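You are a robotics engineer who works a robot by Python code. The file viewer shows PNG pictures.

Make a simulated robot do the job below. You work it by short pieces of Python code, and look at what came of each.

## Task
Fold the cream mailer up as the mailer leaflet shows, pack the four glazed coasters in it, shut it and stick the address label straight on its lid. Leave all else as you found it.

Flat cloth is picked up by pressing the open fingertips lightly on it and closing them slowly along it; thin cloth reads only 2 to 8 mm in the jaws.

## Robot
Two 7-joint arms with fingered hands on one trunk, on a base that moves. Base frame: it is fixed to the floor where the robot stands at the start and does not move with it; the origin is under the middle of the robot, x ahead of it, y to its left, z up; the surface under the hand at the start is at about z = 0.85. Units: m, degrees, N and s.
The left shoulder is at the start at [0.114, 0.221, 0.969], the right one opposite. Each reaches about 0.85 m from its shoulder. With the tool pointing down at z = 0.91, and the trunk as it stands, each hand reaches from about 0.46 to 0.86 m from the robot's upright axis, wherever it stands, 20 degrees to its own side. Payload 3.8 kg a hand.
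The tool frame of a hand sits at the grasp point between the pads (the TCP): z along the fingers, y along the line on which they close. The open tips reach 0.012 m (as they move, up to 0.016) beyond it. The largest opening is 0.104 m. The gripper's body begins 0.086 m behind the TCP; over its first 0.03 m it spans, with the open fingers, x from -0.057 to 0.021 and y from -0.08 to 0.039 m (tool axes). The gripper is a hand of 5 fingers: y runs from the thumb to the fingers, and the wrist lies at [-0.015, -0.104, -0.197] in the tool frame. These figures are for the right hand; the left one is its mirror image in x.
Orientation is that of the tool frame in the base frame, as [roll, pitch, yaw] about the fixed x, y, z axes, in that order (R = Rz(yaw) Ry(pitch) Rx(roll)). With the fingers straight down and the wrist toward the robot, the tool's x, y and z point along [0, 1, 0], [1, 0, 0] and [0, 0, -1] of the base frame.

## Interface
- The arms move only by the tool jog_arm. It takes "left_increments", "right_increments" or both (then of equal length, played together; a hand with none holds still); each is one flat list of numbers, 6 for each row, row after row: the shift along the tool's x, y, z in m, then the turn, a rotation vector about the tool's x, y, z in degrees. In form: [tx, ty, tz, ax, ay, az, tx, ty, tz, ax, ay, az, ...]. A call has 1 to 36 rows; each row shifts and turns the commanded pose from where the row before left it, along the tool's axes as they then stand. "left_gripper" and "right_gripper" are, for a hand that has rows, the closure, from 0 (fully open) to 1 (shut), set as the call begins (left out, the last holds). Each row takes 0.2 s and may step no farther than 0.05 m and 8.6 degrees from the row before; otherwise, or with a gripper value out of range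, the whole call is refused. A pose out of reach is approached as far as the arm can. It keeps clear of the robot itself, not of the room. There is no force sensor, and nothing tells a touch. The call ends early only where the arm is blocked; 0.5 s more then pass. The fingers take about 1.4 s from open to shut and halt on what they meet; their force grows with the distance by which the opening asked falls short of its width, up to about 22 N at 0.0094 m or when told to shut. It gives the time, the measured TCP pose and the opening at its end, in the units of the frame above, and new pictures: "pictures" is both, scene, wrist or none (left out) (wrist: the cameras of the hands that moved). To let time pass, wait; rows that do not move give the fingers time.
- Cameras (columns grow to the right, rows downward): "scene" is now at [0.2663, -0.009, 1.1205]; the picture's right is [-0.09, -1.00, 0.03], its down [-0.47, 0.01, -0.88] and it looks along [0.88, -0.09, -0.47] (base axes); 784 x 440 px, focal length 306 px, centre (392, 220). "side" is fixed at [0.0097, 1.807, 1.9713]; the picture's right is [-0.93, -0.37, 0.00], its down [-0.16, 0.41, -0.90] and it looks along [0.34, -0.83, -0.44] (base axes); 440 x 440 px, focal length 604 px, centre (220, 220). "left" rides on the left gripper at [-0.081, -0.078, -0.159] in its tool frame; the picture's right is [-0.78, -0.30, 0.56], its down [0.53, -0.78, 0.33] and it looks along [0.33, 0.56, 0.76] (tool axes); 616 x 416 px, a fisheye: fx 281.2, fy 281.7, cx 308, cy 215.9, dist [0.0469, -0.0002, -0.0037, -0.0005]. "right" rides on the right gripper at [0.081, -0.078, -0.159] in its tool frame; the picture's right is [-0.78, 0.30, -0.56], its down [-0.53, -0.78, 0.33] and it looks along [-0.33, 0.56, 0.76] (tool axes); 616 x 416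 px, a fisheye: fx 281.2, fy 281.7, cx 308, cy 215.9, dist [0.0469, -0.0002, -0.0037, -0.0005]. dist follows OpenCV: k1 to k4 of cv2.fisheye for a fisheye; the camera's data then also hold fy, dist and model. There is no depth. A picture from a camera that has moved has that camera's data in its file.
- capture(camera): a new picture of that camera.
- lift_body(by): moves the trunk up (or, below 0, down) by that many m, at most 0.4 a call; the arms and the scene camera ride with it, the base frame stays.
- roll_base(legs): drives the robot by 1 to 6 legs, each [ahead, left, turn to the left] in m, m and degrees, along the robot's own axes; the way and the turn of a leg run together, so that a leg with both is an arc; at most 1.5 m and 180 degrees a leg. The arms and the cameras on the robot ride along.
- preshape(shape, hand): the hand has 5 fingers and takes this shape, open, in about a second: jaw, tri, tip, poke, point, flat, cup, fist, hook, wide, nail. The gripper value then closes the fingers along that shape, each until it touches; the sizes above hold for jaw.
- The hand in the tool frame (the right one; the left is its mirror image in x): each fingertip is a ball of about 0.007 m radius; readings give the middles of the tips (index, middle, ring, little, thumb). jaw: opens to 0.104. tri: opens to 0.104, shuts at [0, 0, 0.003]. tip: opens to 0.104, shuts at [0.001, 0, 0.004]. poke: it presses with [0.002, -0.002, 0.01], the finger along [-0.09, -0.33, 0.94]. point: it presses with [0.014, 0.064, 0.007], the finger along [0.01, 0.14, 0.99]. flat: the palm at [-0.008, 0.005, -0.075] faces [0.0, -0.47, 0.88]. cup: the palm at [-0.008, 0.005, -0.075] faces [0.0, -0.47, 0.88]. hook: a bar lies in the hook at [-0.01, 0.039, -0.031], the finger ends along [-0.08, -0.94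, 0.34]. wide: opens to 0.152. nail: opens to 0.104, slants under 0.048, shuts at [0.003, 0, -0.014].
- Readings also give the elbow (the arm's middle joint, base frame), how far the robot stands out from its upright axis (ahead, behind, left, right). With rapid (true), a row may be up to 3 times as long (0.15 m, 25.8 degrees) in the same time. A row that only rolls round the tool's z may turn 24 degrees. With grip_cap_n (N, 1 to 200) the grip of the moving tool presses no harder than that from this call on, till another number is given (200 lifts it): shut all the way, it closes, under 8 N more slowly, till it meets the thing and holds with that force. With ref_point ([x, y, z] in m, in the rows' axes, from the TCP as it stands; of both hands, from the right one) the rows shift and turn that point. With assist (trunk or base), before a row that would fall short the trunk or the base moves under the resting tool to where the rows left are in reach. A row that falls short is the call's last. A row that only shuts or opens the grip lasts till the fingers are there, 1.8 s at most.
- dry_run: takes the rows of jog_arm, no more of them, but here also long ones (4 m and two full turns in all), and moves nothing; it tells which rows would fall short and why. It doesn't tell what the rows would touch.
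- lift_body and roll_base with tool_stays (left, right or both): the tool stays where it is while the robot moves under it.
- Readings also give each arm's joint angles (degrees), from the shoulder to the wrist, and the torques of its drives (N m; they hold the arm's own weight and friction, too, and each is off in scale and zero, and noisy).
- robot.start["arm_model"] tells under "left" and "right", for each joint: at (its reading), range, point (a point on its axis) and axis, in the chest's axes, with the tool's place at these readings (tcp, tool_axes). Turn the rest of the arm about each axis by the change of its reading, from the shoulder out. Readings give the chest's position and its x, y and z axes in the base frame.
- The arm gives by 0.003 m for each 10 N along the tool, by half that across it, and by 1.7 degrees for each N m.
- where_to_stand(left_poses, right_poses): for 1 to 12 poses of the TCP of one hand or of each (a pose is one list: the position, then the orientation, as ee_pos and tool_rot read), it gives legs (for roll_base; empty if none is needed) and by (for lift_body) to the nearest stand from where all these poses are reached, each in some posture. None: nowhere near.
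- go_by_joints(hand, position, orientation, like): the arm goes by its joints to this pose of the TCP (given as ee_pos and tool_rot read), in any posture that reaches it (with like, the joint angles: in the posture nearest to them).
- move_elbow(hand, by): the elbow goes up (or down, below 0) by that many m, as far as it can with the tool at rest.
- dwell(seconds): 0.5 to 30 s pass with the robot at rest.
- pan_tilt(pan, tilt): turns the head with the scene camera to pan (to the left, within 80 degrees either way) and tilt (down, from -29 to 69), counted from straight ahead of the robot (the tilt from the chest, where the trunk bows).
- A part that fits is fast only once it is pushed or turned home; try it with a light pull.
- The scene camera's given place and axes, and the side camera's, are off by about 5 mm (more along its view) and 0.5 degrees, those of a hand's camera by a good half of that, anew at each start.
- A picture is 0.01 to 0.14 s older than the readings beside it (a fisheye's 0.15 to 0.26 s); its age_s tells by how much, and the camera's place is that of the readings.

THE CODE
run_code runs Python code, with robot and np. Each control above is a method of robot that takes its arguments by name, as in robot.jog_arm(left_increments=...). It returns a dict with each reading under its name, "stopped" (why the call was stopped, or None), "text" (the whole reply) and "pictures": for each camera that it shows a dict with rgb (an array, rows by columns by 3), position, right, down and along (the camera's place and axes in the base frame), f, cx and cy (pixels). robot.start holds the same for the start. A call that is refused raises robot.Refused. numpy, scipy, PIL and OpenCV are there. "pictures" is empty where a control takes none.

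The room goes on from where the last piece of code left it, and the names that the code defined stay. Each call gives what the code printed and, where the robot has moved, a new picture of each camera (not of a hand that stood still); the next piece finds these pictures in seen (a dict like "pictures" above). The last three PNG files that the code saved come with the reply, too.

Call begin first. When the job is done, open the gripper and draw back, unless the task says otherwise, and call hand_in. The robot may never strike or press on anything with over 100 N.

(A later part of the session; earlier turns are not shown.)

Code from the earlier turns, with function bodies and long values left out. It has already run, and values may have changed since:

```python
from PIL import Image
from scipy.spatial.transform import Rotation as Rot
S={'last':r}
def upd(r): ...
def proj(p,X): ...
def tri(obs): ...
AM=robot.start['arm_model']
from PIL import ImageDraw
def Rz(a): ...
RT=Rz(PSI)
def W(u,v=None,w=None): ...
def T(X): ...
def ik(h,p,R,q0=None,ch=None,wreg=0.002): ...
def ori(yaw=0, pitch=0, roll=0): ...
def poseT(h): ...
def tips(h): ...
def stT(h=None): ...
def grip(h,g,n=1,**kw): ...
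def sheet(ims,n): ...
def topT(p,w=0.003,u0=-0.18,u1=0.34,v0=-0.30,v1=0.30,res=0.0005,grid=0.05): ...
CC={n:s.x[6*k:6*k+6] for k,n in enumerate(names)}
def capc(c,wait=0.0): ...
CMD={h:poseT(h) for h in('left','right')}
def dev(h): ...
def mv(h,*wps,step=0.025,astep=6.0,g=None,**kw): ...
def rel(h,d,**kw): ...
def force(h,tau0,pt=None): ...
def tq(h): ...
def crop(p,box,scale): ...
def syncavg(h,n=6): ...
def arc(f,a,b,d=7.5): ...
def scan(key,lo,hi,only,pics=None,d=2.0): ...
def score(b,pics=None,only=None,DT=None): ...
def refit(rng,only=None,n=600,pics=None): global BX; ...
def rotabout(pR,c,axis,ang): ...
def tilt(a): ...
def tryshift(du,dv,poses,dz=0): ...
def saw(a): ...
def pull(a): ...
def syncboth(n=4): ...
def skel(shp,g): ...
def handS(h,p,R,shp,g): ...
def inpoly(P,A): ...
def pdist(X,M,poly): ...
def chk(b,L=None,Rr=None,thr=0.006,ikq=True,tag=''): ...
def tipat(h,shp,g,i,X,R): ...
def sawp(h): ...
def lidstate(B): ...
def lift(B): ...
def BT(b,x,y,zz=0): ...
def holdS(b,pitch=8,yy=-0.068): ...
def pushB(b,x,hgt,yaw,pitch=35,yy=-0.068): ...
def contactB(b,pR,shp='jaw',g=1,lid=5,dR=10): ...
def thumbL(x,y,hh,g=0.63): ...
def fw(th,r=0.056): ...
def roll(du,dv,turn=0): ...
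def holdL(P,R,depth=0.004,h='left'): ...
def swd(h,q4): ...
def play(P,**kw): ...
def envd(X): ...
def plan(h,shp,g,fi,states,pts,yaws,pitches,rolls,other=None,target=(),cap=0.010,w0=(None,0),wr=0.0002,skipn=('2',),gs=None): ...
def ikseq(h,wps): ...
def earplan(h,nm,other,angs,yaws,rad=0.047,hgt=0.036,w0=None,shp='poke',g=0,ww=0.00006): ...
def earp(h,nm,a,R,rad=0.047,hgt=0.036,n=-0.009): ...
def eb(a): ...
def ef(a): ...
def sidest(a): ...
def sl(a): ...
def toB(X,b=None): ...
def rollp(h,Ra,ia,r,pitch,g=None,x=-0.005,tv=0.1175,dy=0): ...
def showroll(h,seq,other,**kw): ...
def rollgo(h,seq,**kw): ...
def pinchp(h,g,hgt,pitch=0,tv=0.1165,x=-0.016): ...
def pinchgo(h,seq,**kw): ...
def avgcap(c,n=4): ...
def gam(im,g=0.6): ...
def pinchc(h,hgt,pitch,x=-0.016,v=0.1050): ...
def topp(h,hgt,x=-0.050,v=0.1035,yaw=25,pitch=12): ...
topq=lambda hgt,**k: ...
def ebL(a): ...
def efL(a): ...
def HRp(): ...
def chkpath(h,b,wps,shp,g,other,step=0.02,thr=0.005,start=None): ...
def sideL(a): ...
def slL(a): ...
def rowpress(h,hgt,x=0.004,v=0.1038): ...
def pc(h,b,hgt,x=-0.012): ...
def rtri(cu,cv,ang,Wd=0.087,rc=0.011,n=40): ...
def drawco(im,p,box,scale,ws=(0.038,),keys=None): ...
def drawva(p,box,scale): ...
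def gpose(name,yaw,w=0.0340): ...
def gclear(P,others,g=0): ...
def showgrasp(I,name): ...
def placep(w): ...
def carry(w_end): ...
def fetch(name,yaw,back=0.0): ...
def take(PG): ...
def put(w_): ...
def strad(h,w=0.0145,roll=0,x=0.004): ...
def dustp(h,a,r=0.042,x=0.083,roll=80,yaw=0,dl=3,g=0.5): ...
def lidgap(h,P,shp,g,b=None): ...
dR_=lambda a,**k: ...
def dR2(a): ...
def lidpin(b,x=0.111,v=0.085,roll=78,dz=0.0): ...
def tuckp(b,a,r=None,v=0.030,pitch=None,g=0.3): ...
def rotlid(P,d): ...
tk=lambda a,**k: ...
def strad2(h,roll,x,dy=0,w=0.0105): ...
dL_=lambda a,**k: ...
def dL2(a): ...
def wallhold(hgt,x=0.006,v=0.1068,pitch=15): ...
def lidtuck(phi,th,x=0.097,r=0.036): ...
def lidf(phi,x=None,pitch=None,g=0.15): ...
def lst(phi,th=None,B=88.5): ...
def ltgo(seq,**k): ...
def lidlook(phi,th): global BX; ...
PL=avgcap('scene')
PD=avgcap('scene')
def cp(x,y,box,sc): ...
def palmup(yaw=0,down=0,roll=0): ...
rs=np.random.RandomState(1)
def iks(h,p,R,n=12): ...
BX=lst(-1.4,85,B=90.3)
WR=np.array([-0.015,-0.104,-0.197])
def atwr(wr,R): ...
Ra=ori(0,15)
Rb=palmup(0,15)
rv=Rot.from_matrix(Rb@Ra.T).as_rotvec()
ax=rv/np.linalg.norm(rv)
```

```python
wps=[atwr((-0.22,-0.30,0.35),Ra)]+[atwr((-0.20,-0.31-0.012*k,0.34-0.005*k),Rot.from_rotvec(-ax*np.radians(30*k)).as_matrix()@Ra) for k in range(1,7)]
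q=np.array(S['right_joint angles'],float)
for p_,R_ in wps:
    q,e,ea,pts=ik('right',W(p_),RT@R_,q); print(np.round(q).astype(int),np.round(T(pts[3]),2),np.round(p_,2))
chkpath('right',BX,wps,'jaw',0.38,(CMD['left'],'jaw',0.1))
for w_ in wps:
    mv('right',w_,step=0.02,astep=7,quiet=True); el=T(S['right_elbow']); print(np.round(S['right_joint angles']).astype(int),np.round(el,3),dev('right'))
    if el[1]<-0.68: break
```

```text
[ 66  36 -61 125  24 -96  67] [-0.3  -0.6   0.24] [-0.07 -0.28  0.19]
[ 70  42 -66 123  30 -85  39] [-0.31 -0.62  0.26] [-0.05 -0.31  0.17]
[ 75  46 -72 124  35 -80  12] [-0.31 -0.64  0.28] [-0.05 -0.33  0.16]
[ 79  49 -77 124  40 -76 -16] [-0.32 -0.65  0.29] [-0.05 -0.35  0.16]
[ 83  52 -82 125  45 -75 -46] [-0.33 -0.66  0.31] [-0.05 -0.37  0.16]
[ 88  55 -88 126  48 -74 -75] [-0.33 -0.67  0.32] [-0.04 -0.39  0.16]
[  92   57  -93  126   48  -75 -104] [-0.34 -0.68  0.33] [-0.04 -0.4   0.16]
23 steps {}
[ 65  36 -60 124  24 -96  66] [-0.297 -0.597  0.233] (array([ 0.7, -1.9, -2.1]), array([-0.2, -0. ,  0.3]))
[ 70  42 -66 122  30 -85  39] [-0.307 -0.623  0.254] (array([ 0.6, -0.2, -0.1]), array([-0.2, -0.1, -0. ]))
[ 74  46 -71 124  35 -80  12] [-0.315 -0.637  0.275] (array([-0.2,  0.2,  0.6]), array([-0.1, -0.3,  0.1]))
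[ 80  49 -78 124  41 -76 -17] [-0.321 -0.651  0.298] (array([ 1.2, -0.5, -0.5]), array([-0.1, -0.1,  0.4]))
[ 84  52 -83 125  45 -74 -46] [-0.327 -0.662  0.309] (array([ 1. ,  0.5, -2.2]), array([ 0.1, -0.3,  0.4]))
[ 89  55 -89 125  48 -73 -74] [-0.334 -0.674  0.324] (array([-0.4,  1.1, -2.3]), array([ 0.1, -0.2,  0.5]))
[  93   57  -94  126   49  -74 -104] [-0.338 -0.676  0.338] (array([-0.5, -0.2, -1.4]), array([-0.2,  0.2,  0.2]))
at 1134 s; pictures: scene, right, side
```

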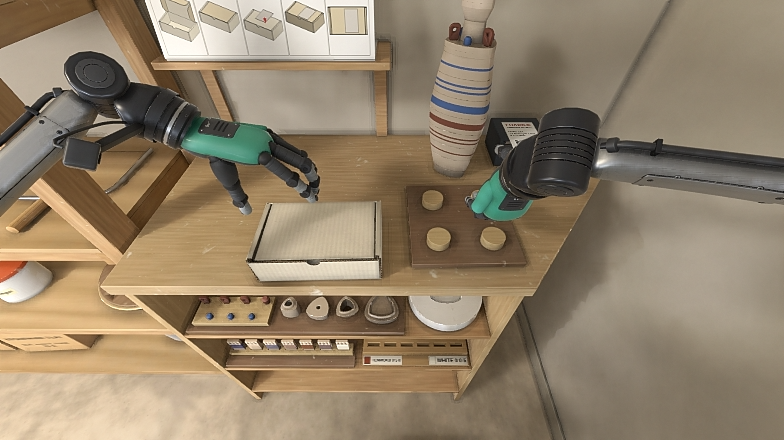

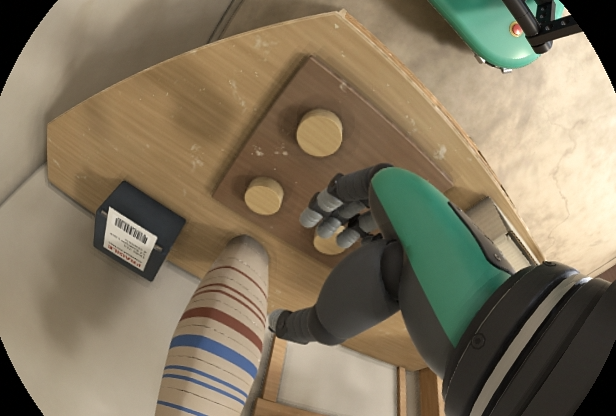

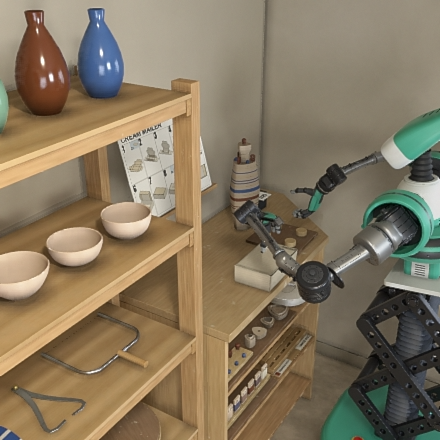

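```python
upd(robot.move_elbow(hand='right',by=-0.08)); print(np.round(T(S['right_elbow']),3),np.round(S['right_joint angles']))
wps=[(np.array([0.02,-0.45,0.15]),Rb),(np.array([0.06,-0.50,0.14]),Rb),(np.array([0.09,-0.543,0.13]),Rb)]
q=np.array(S['right_joint angles'],float)
for p_,R_ in wps:
    q,e,ea,pts=ik('right',W(p_),RT@R_,q); print(np.round(q).astype(int),np.round(T(pts[3]),2),np.round(p_,2))
chkpath('right',BX,wps,'jaw',0.38,(CMD['left'],'jaw',0.1))
VIEW=[capc('right',0.4)]
for w_ in wps:
    mv('right',w_,step=0.015,astep=7,quiet=True); el=T(S['right_elbow']); print(np.round(S['right_joint angles']).astype(int),np.round(el,3),dev('right'))
    VIEW.append(capc('right',0.5))
    if el[1]<-0.70: break
sheet([Image.fromarray(v['rgb']) for v in VIEW],2).save('a.png')
```

```text
[-0.352 -0.67   0.258] [  65.   54.  -64.  126.   41.  -85. -115.]
[  65   57  -63  114   45  -75 -125] [-0.36 -0.68  0.27] [ 0.02 -0.45  0.15]
[  65   58  -62  104   49  -67 -134] [-0.37 -0.68  0.27] [ 0.06 -0.5   0.14]
[  65   58  -62   94   52  -62 -142] [-0.36 -0.68  0.27] [ 0.09 -0.54  0.13]
11 steps {}
Traceback (most recent call last):
  File "code173", line 7, in <module>
    VIEW=[capc('right',0.4)]
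          ~~~~^^^^^^^^^^^^^
  File "code13", line 39, in capc
    if wait: upd(robot.dwell(seconds=wait))
                 ~~~~~~~~~~~^^^^^^^^^^^^^^
Refused: 0.4 is not a number from 0.5 to 30
at 1135 s; pictures: scene, side
```

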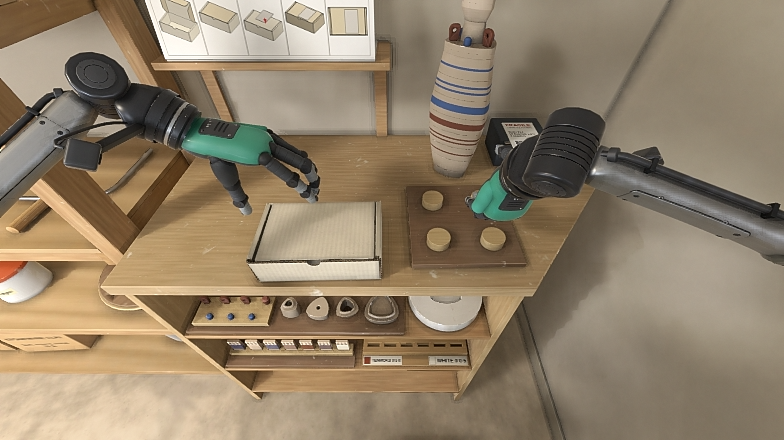

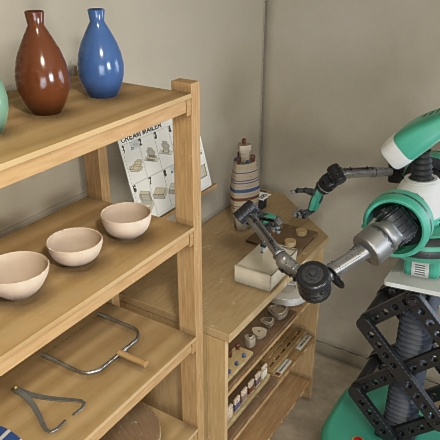

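```python
print(dev('right'))
VIEW=[capc('right',0.5)]
for w_ in wps:
    mv('right',w_,step=0.015,astep=7,quiet=True); el=T(S['right_elbow']); print(np.round(S['right_joint angles']).astype(int),np.round(el,3),dev('right'))
    VIEW.append(capc('right',0.5))
    if el[1]<-0.70: break
sheet([Image.fromarray(v['rgb']) for v in VIEW],2).save('a.png')
```

```text
(array([-0.5, -0.3, -0.9]), array([-0.1,  0.3,  0.2]))
[  65   57  -63  114   45  -75 -125] [-0.36  -0.68   0.266] (array([ 3.4,  1. , -2.4]), array([-0.1,  0.1,  0.2]))
[  65   58  -62  104   49  -67 -134] [-0.365 -0.681  0.267] (array([ 2.4,  0.6, -2.1]), array([-0.1,  0.1,  0.2]))
[  65   57  -61   94   52  -62 -143] [-0.366 -0.68   0.27 ] (array([ 1.6, -1.1, -1.1]), array([-0.1,  0.1,  0.2]))
at 1141 s; pictures: scene, right, side, a.png
```

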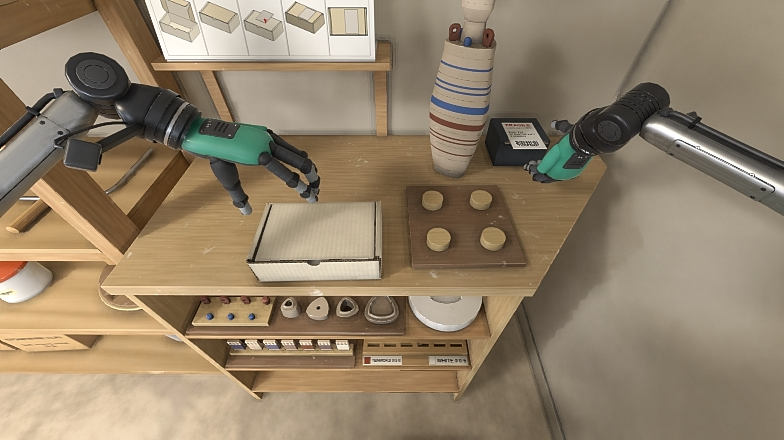

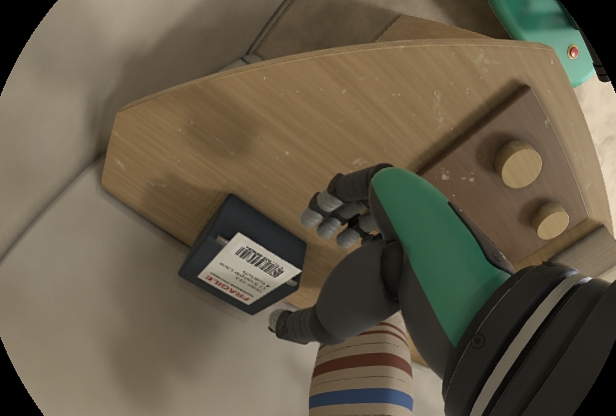

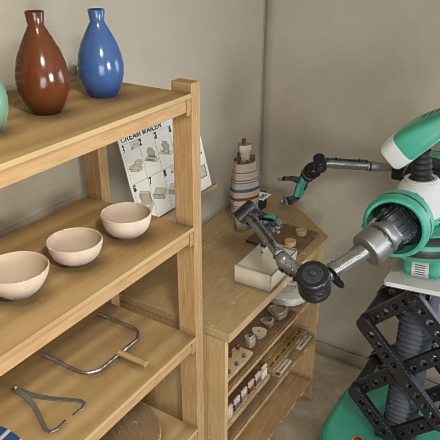

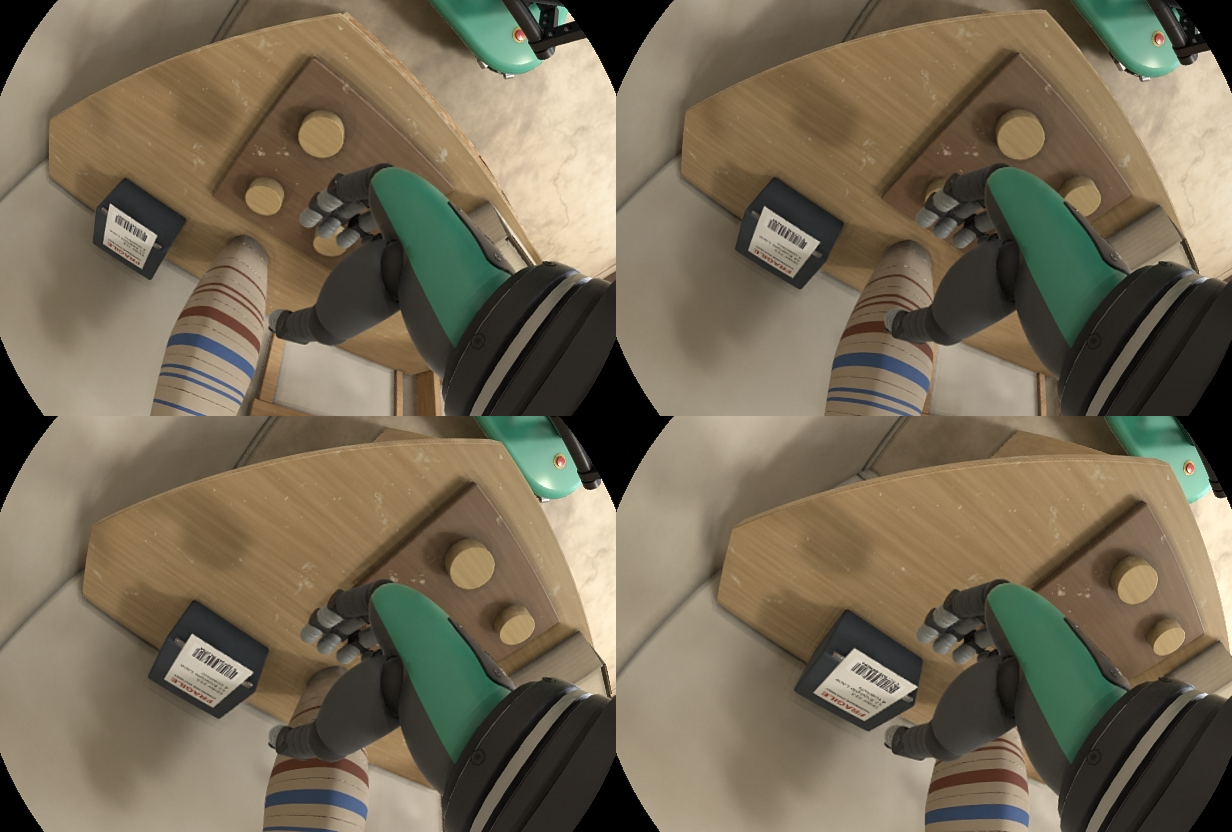

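```python
SV=avgcap('scene')
BXS=[(80,170,200,290),(110,170,230,290),(145,190,265,310),(185,205,305,325)]
sheet([gam(crop(v,b_,5),0.7) for v,b_ in zip(VIEW,BXS)],2).save('a.png')
gam(crop(SV,(475,105,565,175),10),0.7).save('b.png')
ims=[topT(v,w=0.071,u0=0.14,u1=0.32,v0=-0.62,v1=-0.46,res=0.0004,grid=0.02) for v in VIEW+[SV,PD]]
sheet([gam(i,0.8) for i in ims],3).save('c.png')
```

```text
at 1141 s; pictures: a.png, b.png, c.png
```

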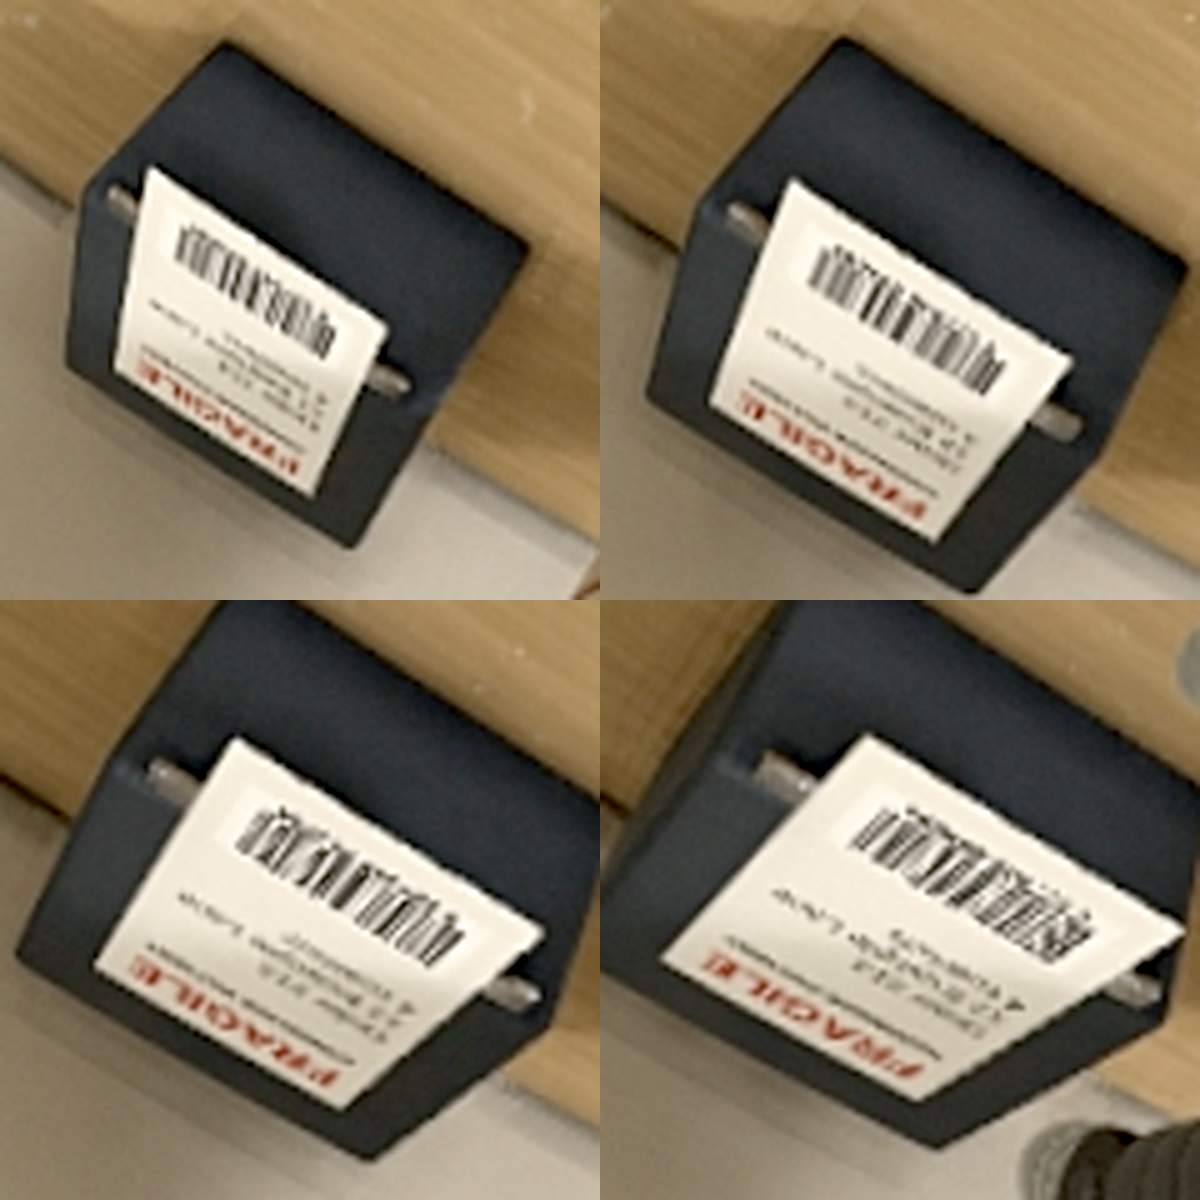

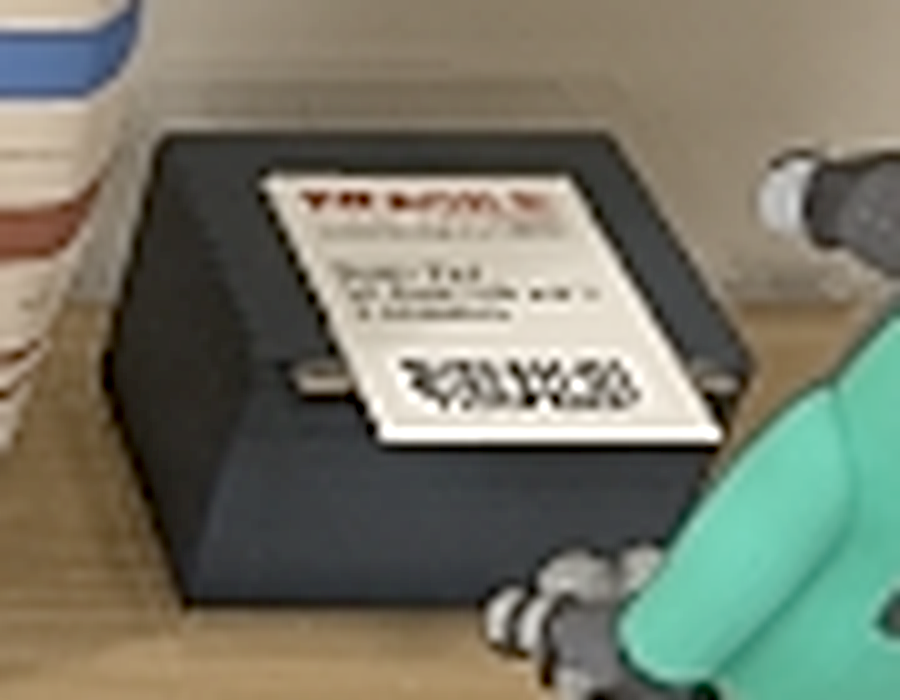

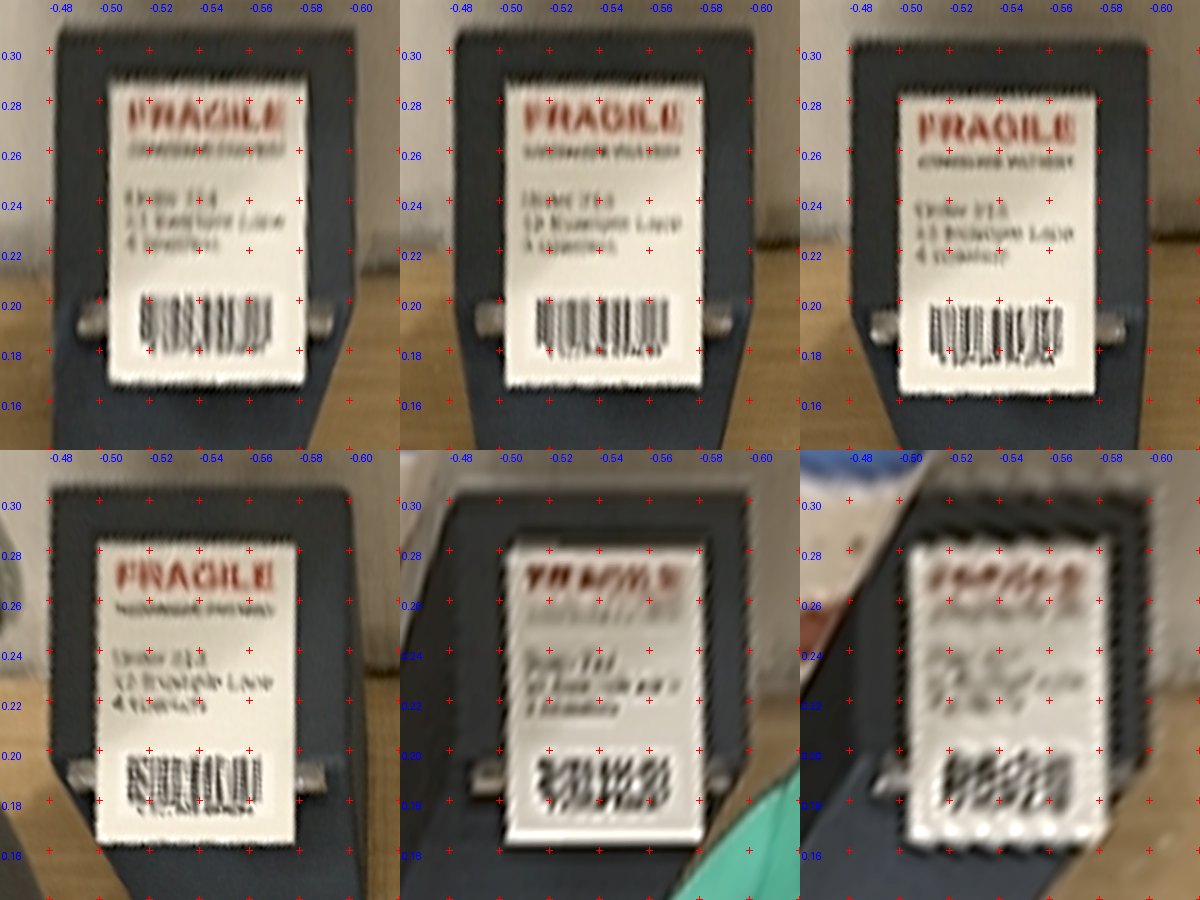

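```python
C={'FR':[(150,166),(191,178),(234,136),(266,133),(724,441)],'FL':[(388,325),(473,360),(545,330),(588,328),(382,441)],'BR':[(114,372),(110,402),(95,366),(60,361),(571,177)],'BL':[(313,497),(336,543),(341,510),(317,502),(264,177)]}
LAB={}
for k,v in C.items():
    obs=[(pic,*cp(x,y,b_,sc)) for pic,(x,y),b_,sc in zip(VIEW+[SV],v,BXS+[(475,105)],[5,5,5,5,10])]
    X,res=tri(obs); X2,_=tri(obs[:4]); LAB[k]=T(X); print(k,np.round(T(X),4),np.round(T(X2),4),[r_.tolist() for r_ in res])
print(CC)
```

```text
FR [ 0.1588 -0.5787  0.0748] [ 0.1566 -0.5787  0.0767] [[0.7, -0.4], [1.0, -0.2], [-0.9, 0.2], [-0.1, 0.4], [0.4, -0.3]]
FL [ 0.1589 -0.5018  0.0745] [ 0.1548 -0.5031  0.0777] [[1.2, -0.0], [1.2, -0.2], [-0.6, 0.3], [-0.9, 0.2], [0.7, -0.3]]
BR [ 0.274  -0.5788  0.0759] [ 0.2715 -0.5788  0.0774] [[0.7, -0.7], [0.6, 0.0], [-1.0, 0.4], [0.2, 0.1], [0.3, -0.3]]
BL [ 0.2755 -0.5018  0.0751] [ 0.2732 -0.5023  0.0765] [[0.5, -0.1], [0.7, -0.4], [-0.7, 0.3], [0.1, -0.1], [0.3, -0.4]]
{'right': array([ 0.00144272,  0.00025201,  0.00059651, -0.00240899,  0.0007917 , -0.00339111]), 'left': array([ 0.00002237, -0.00083675, -0.00023393,  0.00223435,  0.00450162, -0.00098886]), 'scene': array([-0.00170066,  0.00006683,  0.00549929,  0.0033225 ,  0.00187967,  0.00161108])}
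at 1141 s; pictures: none, as the robot has not moved
```

```python
RG=palmup(0,4)
wps=[(np.array([0.11,-0.540,0.10]),palmup(0,8)),(np.array([0.125,-0.540,0.076]),RG)]
ikseq('right',wps+[(np.array([0.167,-0.540,0.075]),RG)])
chkpath('right',BX,wps+[(np.array([0.167,-0.540,0.075]),RG)],'jaw',0.7,None)
mv('right',*wps,g=0.7,step=0.008,astep=3)
print(np.round(T(S['right_elbow']),3)); print(np.round(tips('right'),4))
V5=capc('right',0.6); S5=capc('scene')
def mark(p,pts,box,sc,col=(255,0,0),g_=0.7):
    im=gam(crop(p,box,sc),g_); d=ImageDraw.Draw(im)
    for X in pts:
        x,y=(proj(p,W(X))+0.5-np.array(box[:2]))*sc; d.line([x-5,y,x+5,y],fill=col); d.line([x,y-5,x,y+5],fill=col)
    return im
sheet([mark(V5,list(LAB.values())+list(tips('right')),(190,170,380,360),4),mark(S5,list(LAB.values())+list(tips('right')),(480,105,575,200),8)],2).save('a.png')
```

```text
[  60   55  -62   91   42  -52 -138] [  57   53  -63   87   36  -45 -135] [  62   45  -64   74   40  -42 -142]
7 steps {'coast': (9, 'little0', 5)}
r [ 0.1267 -0.5368  0.0742] dev [ 1.7  3.2 -1.8] [ 0.  -0.   0.1] w 0.032 q [  58   52  -63   86   36  -45 -135]
[-0.359 -0.664  0.234]
[[ 0.1294 -0.5435  0.0513]
 [ 0.1294 -0.5257  0.0518]
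 [ 0.1243 -0.5085  0.0511]
 [ 0.1132 -0.4934  0.0504]
 [ 0.1314 -0.5369  0.0977]]
at 1144 s; pictures: scene, right, side, a.png
```

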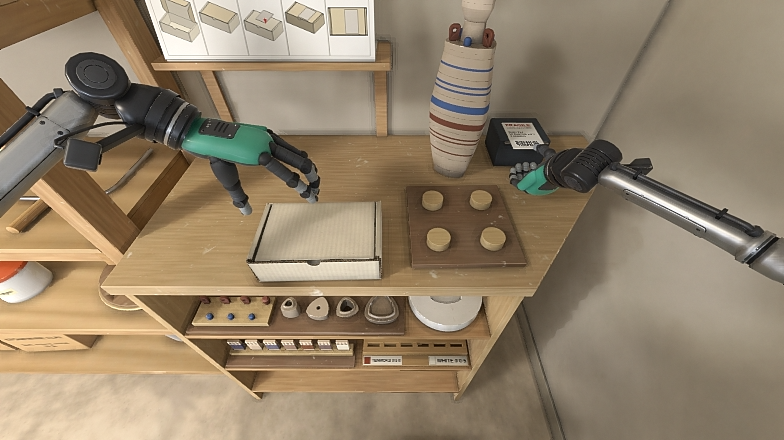

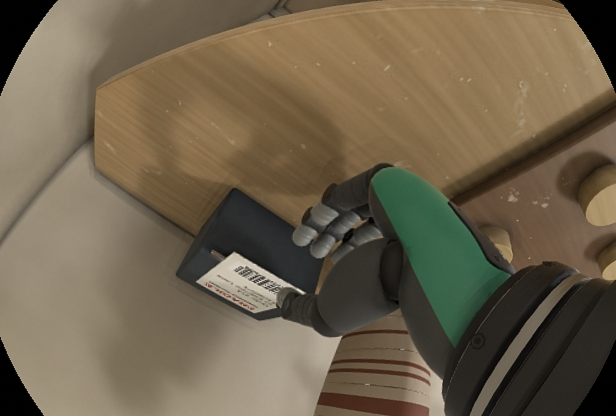

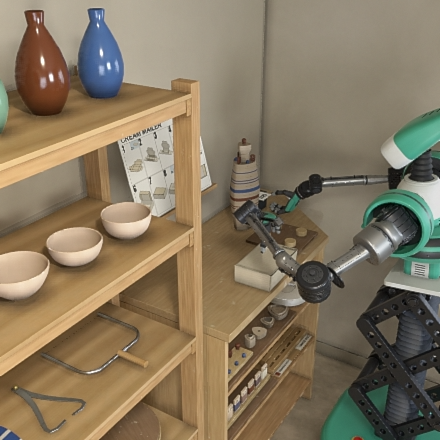

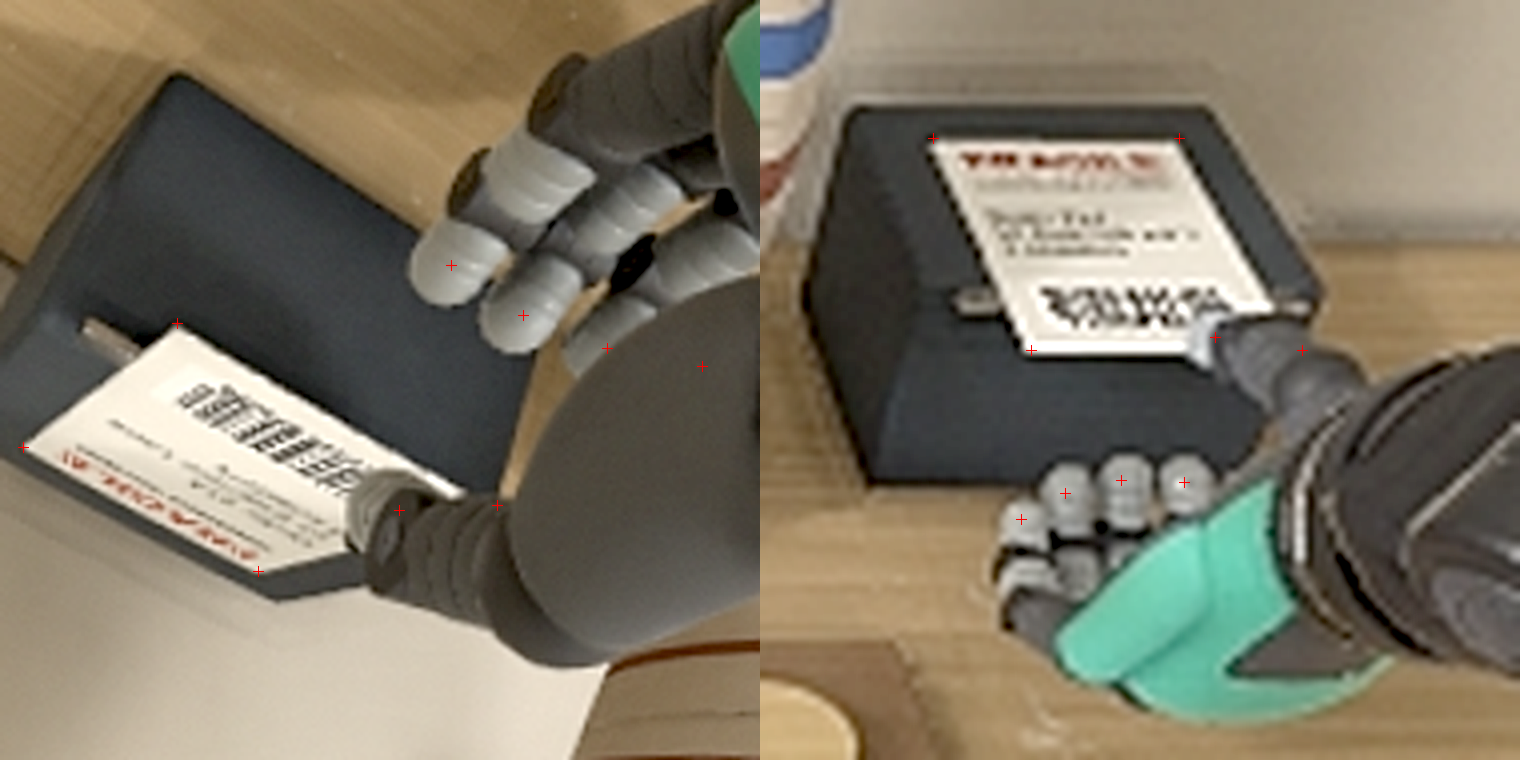

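```python
syncavg('right'); print(np.round(CMD['right'][0],4))
mv('right',(np.array([0.150,-0.540,0.075]),RG),step=0.006)
mv('right',(np.array([0.165,-0.540,0.075]),RG),g=0.78,step=0.004)
print(np.round(tips('right'),4))
V6=capc('right',0.6); S6=capc('scene')
sheet([mark(V6,list(LAB.values())+list(tips('right')),(190,170,380,360),4),mark(S6,list(LAB.values())+list(tips('right')),(480,105,575,200),8)],2).save('a.png')
```

```text
sync right [-0.5 -2.3  0.9] [0.2 0.5 0.4]
[ 0.1257 -0.5394  0.0749]
r [ 0.1489 -0.5403  0.0758] dev [-1.1 -0.3  0.8] [-0.   0.2  0.1] w 0.0315 q [  60   48  -64   79   38  -44 -139]
r [ 0.1645 -0.5391  0.0754] dev [-0.5  0.9  0.4] [ 0. -0.  0.] w 0.0238 q [  62   45  -64   74   39  -43 -141]
[[ 0.1671 -0.546   0.0569]
 [ 0.1671 -0.5283  0.0557]
 [ 0.1632 -0.5113  0.0563]
 [ 0.1503 -0.4961  0.0537]
 [ 0.1692 -0.5388  0.094 ]]
at 1151 s; pictures: scene, right, side, a.png
```

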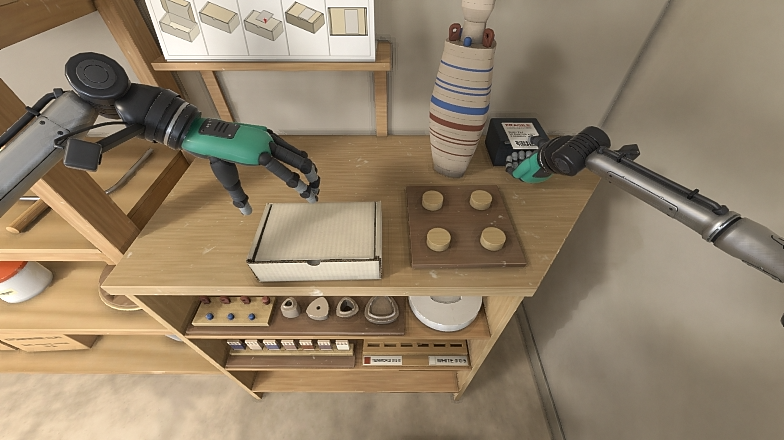

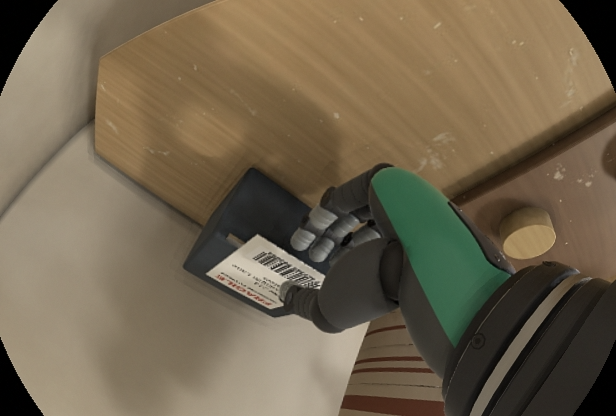

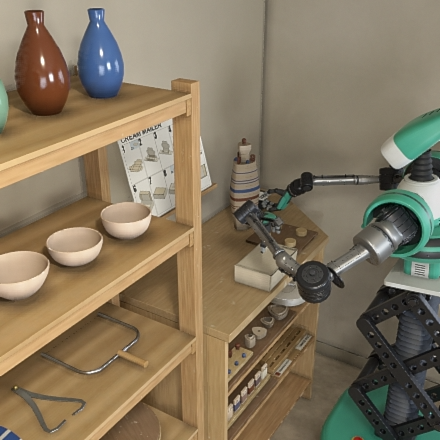

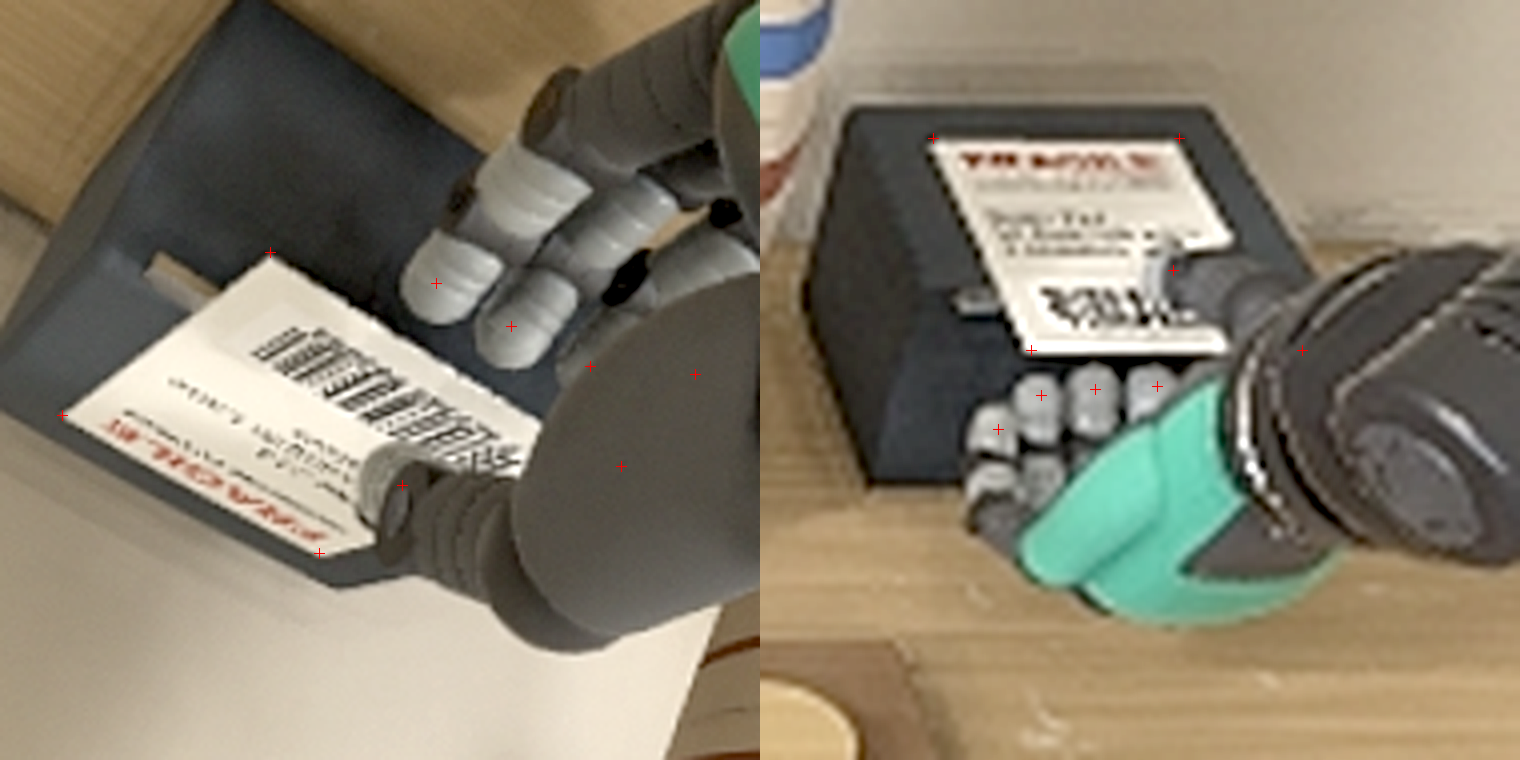

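```python
mv('right',(np.array([0.1675,-0.540,0.0745]),RG),g=0.86,step=0.002)
tG=tq('right')
for g_ in (0.92,1.0):
    grip('right',g_,3); print(g_,S['right_width'],np.round(tips('right'),4).tolist(),force('right',tG))
V7=capc('right',0.6); S7=capc('scene')
sheet([mark(V7,list(LAB.values())+list(tips('right')),(190,170,380,360),4),mark(S7,list(LAB.values())+list(tips('right')),(480,105,575,200),8)],2).save('a.png')
```

```text
r [ 0.1667 -0.5376  0.0746] dev [-0.8  2.4  0.1] [-0.   0.2  0.1] w 0.0178 q [  62   45  -64   73   40  -42 -142]
0.92 0.0082 [[0.1697, -0.544, 0.0632], [0.1695, -0.5271, 0.0628], [0.1654, -0.509, 0.0625], [0.1534, -0.4941, 0.0611], [0.1713, -0.5377, 0.0869]] [-0.1 -0.1  0. ]
1.0 0.0 [[0.17, -0.5441, 0.0725], [0.1697, -0.5272, 0.0695], [0.1671, -0.5098, 0.0717], [0.1548, -0.4958, 0.0727], [0.1697, -0.5387, 0.0812]] [ 2.3 -0.3  2.1]
at 1155 s; pictures: scene, right, side, a.png
```

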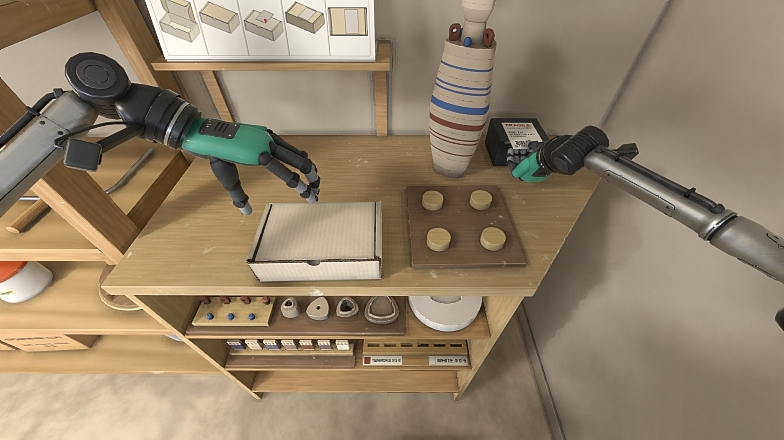

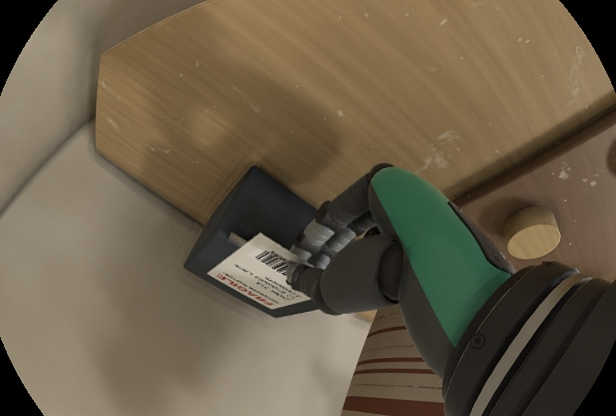

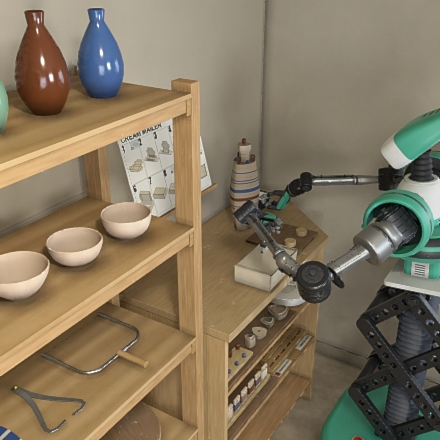

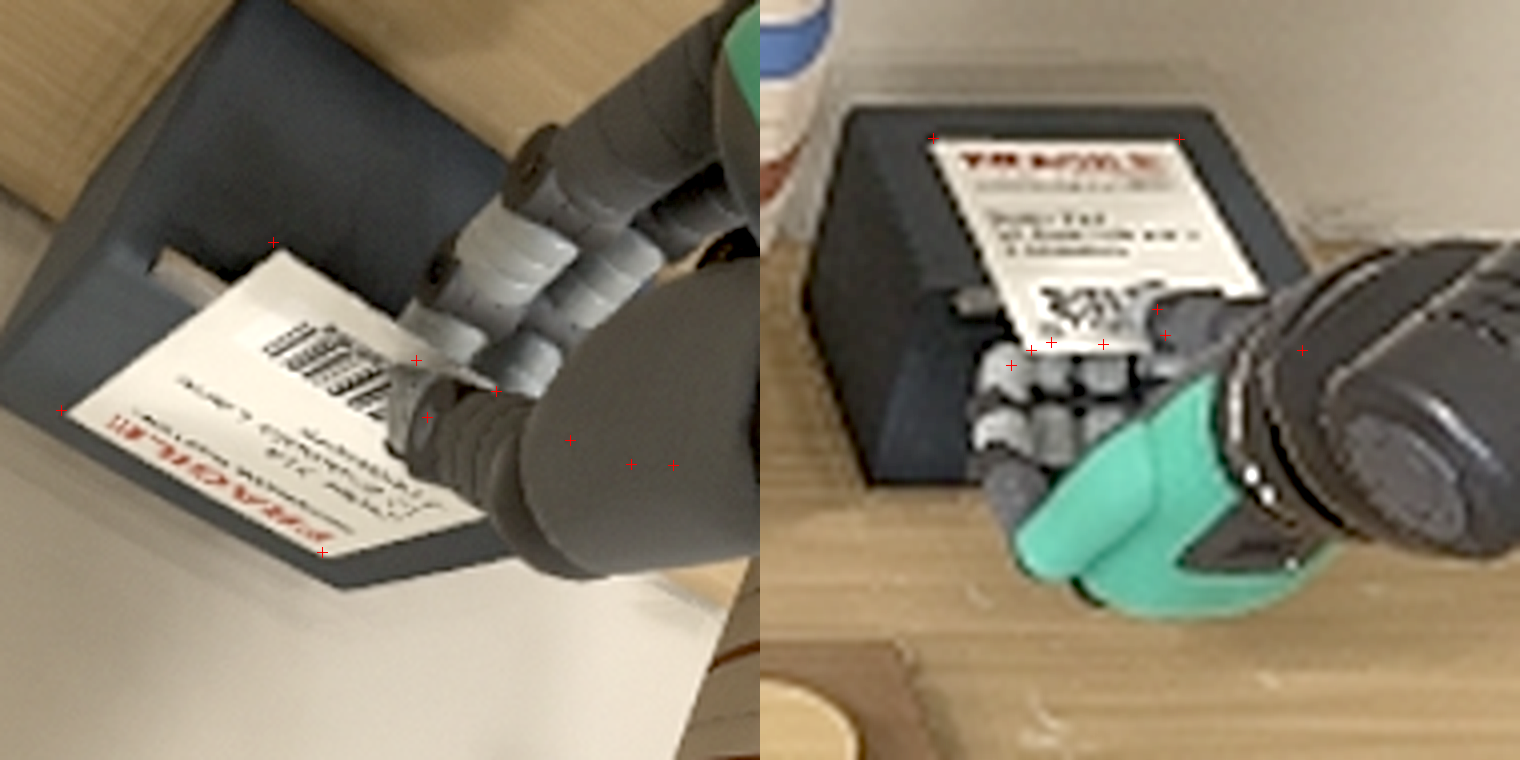

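```python
def lablook(fn='a.png',sb=(480,105,575,200)):
    V=capc('right',0.6); Sx=capc('scene')
    sheet([mark(V,list(LAB.values()),(180,160,380,360),3.8),mark(Sx,list(LAB.values()),sb,760/(sb[2]-sb[0]))],2).save(fn); return V,Sx
for k in range(3):
    rel('right',[0,0,0.003],step=0.0015,quiet=True); F=force('right',tG); print(np.round(poseT('right')[0],4),F,S['right_width'])
    if np.linalg.norm(F)>8: break
V8,S8=lablook()
```

```text
[ 0.1668 -0.5399  0.078 ] [1.6 0.  0.7] 0.0
[ 0.1682 -0.5401  0.0807] [ 2.5 -0.3 -0.9] 0.0
[ 0.1688 -0.5396  0.083 ] [ 0.8 -0.  -0.3] 0.0003
at 1158 s; pictures: scene, right, side, a.png
```

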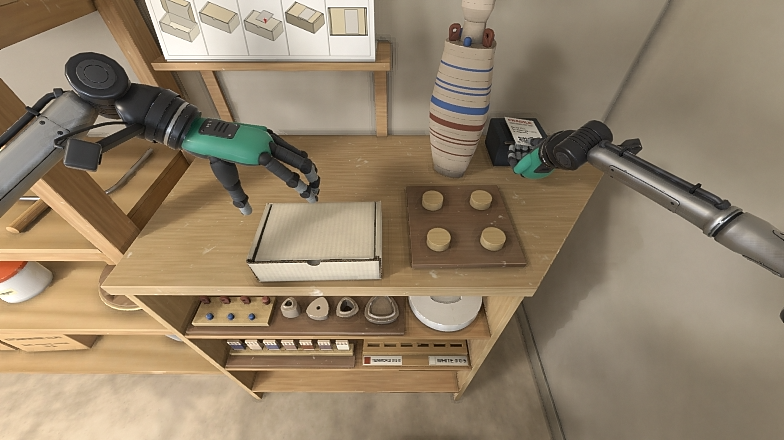

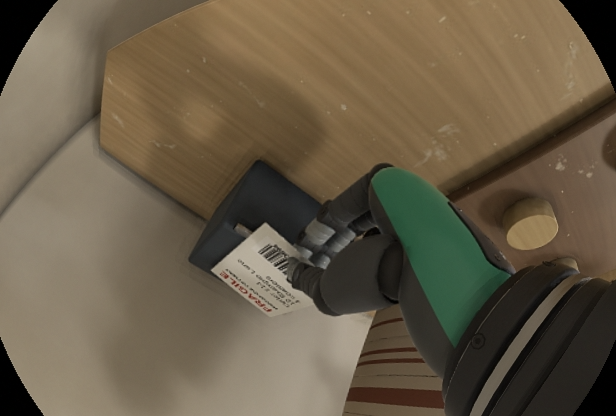

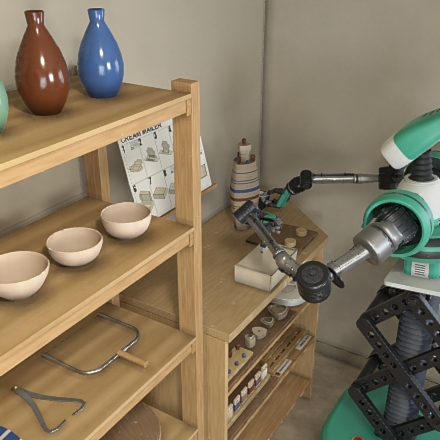

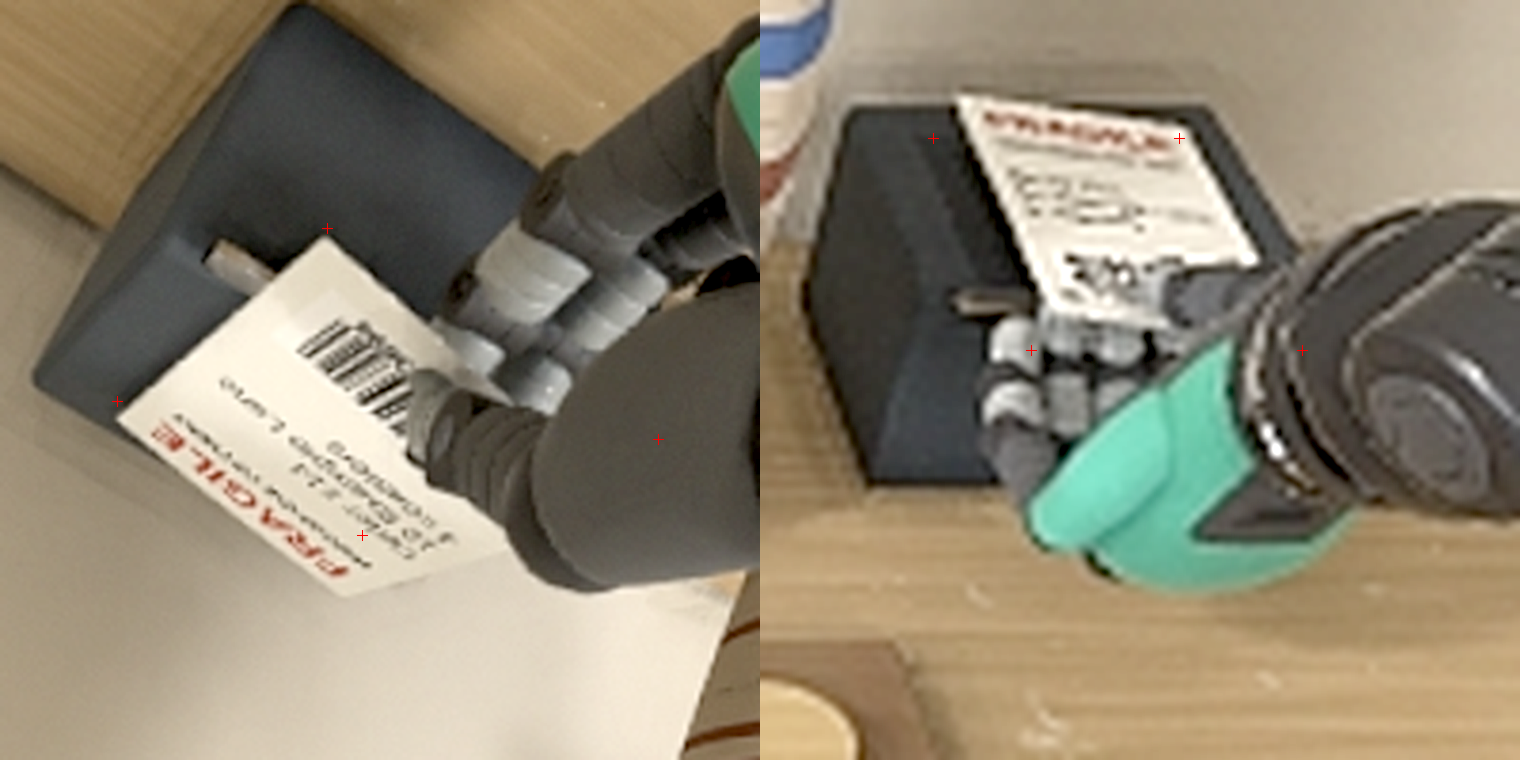

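```python
rel('right',[-0.01,0,0.035],step=0.006)
print(np.round(tips('right'),4))
Va=capc('right',0.6)
rel('right',[-0.07,0,0.03],step=0.01)
Vb=capc('right',0.6); Sb=capc('scene')
sheet([gam(crop(Va,(190,190,350,350),4.75),0.8),gam(crop(Vb,(190,190,350,350),4.75),0.8)],2).save('a.png')
```

```text
r [ 0.1576 -0.5385  0.1187] dev [0.1 1.5 0.2] [-0.   0.2  0.1] w 0.0 q [  64   48  -63   80   42  -48 -142]
[[ 0.1614 -0.5436  0.1131]
 [ 0.1594 -0.5275  0.1159]
 [ 0.1576 -0.5107  0.1181]
 [ 0.1453 -0.4954  0.1159]
 [ 0.1598 -0.5389  0.1229]]
r [ 0.087  -0.5403  0.1489] dev [-0.5 -0.3  0.4] [-0.   0.3  0.1] w 0.0 q [  61   62  -60  102   41  -54 -133]
at 1163 s; pictures: scene, right, side, a.png
```

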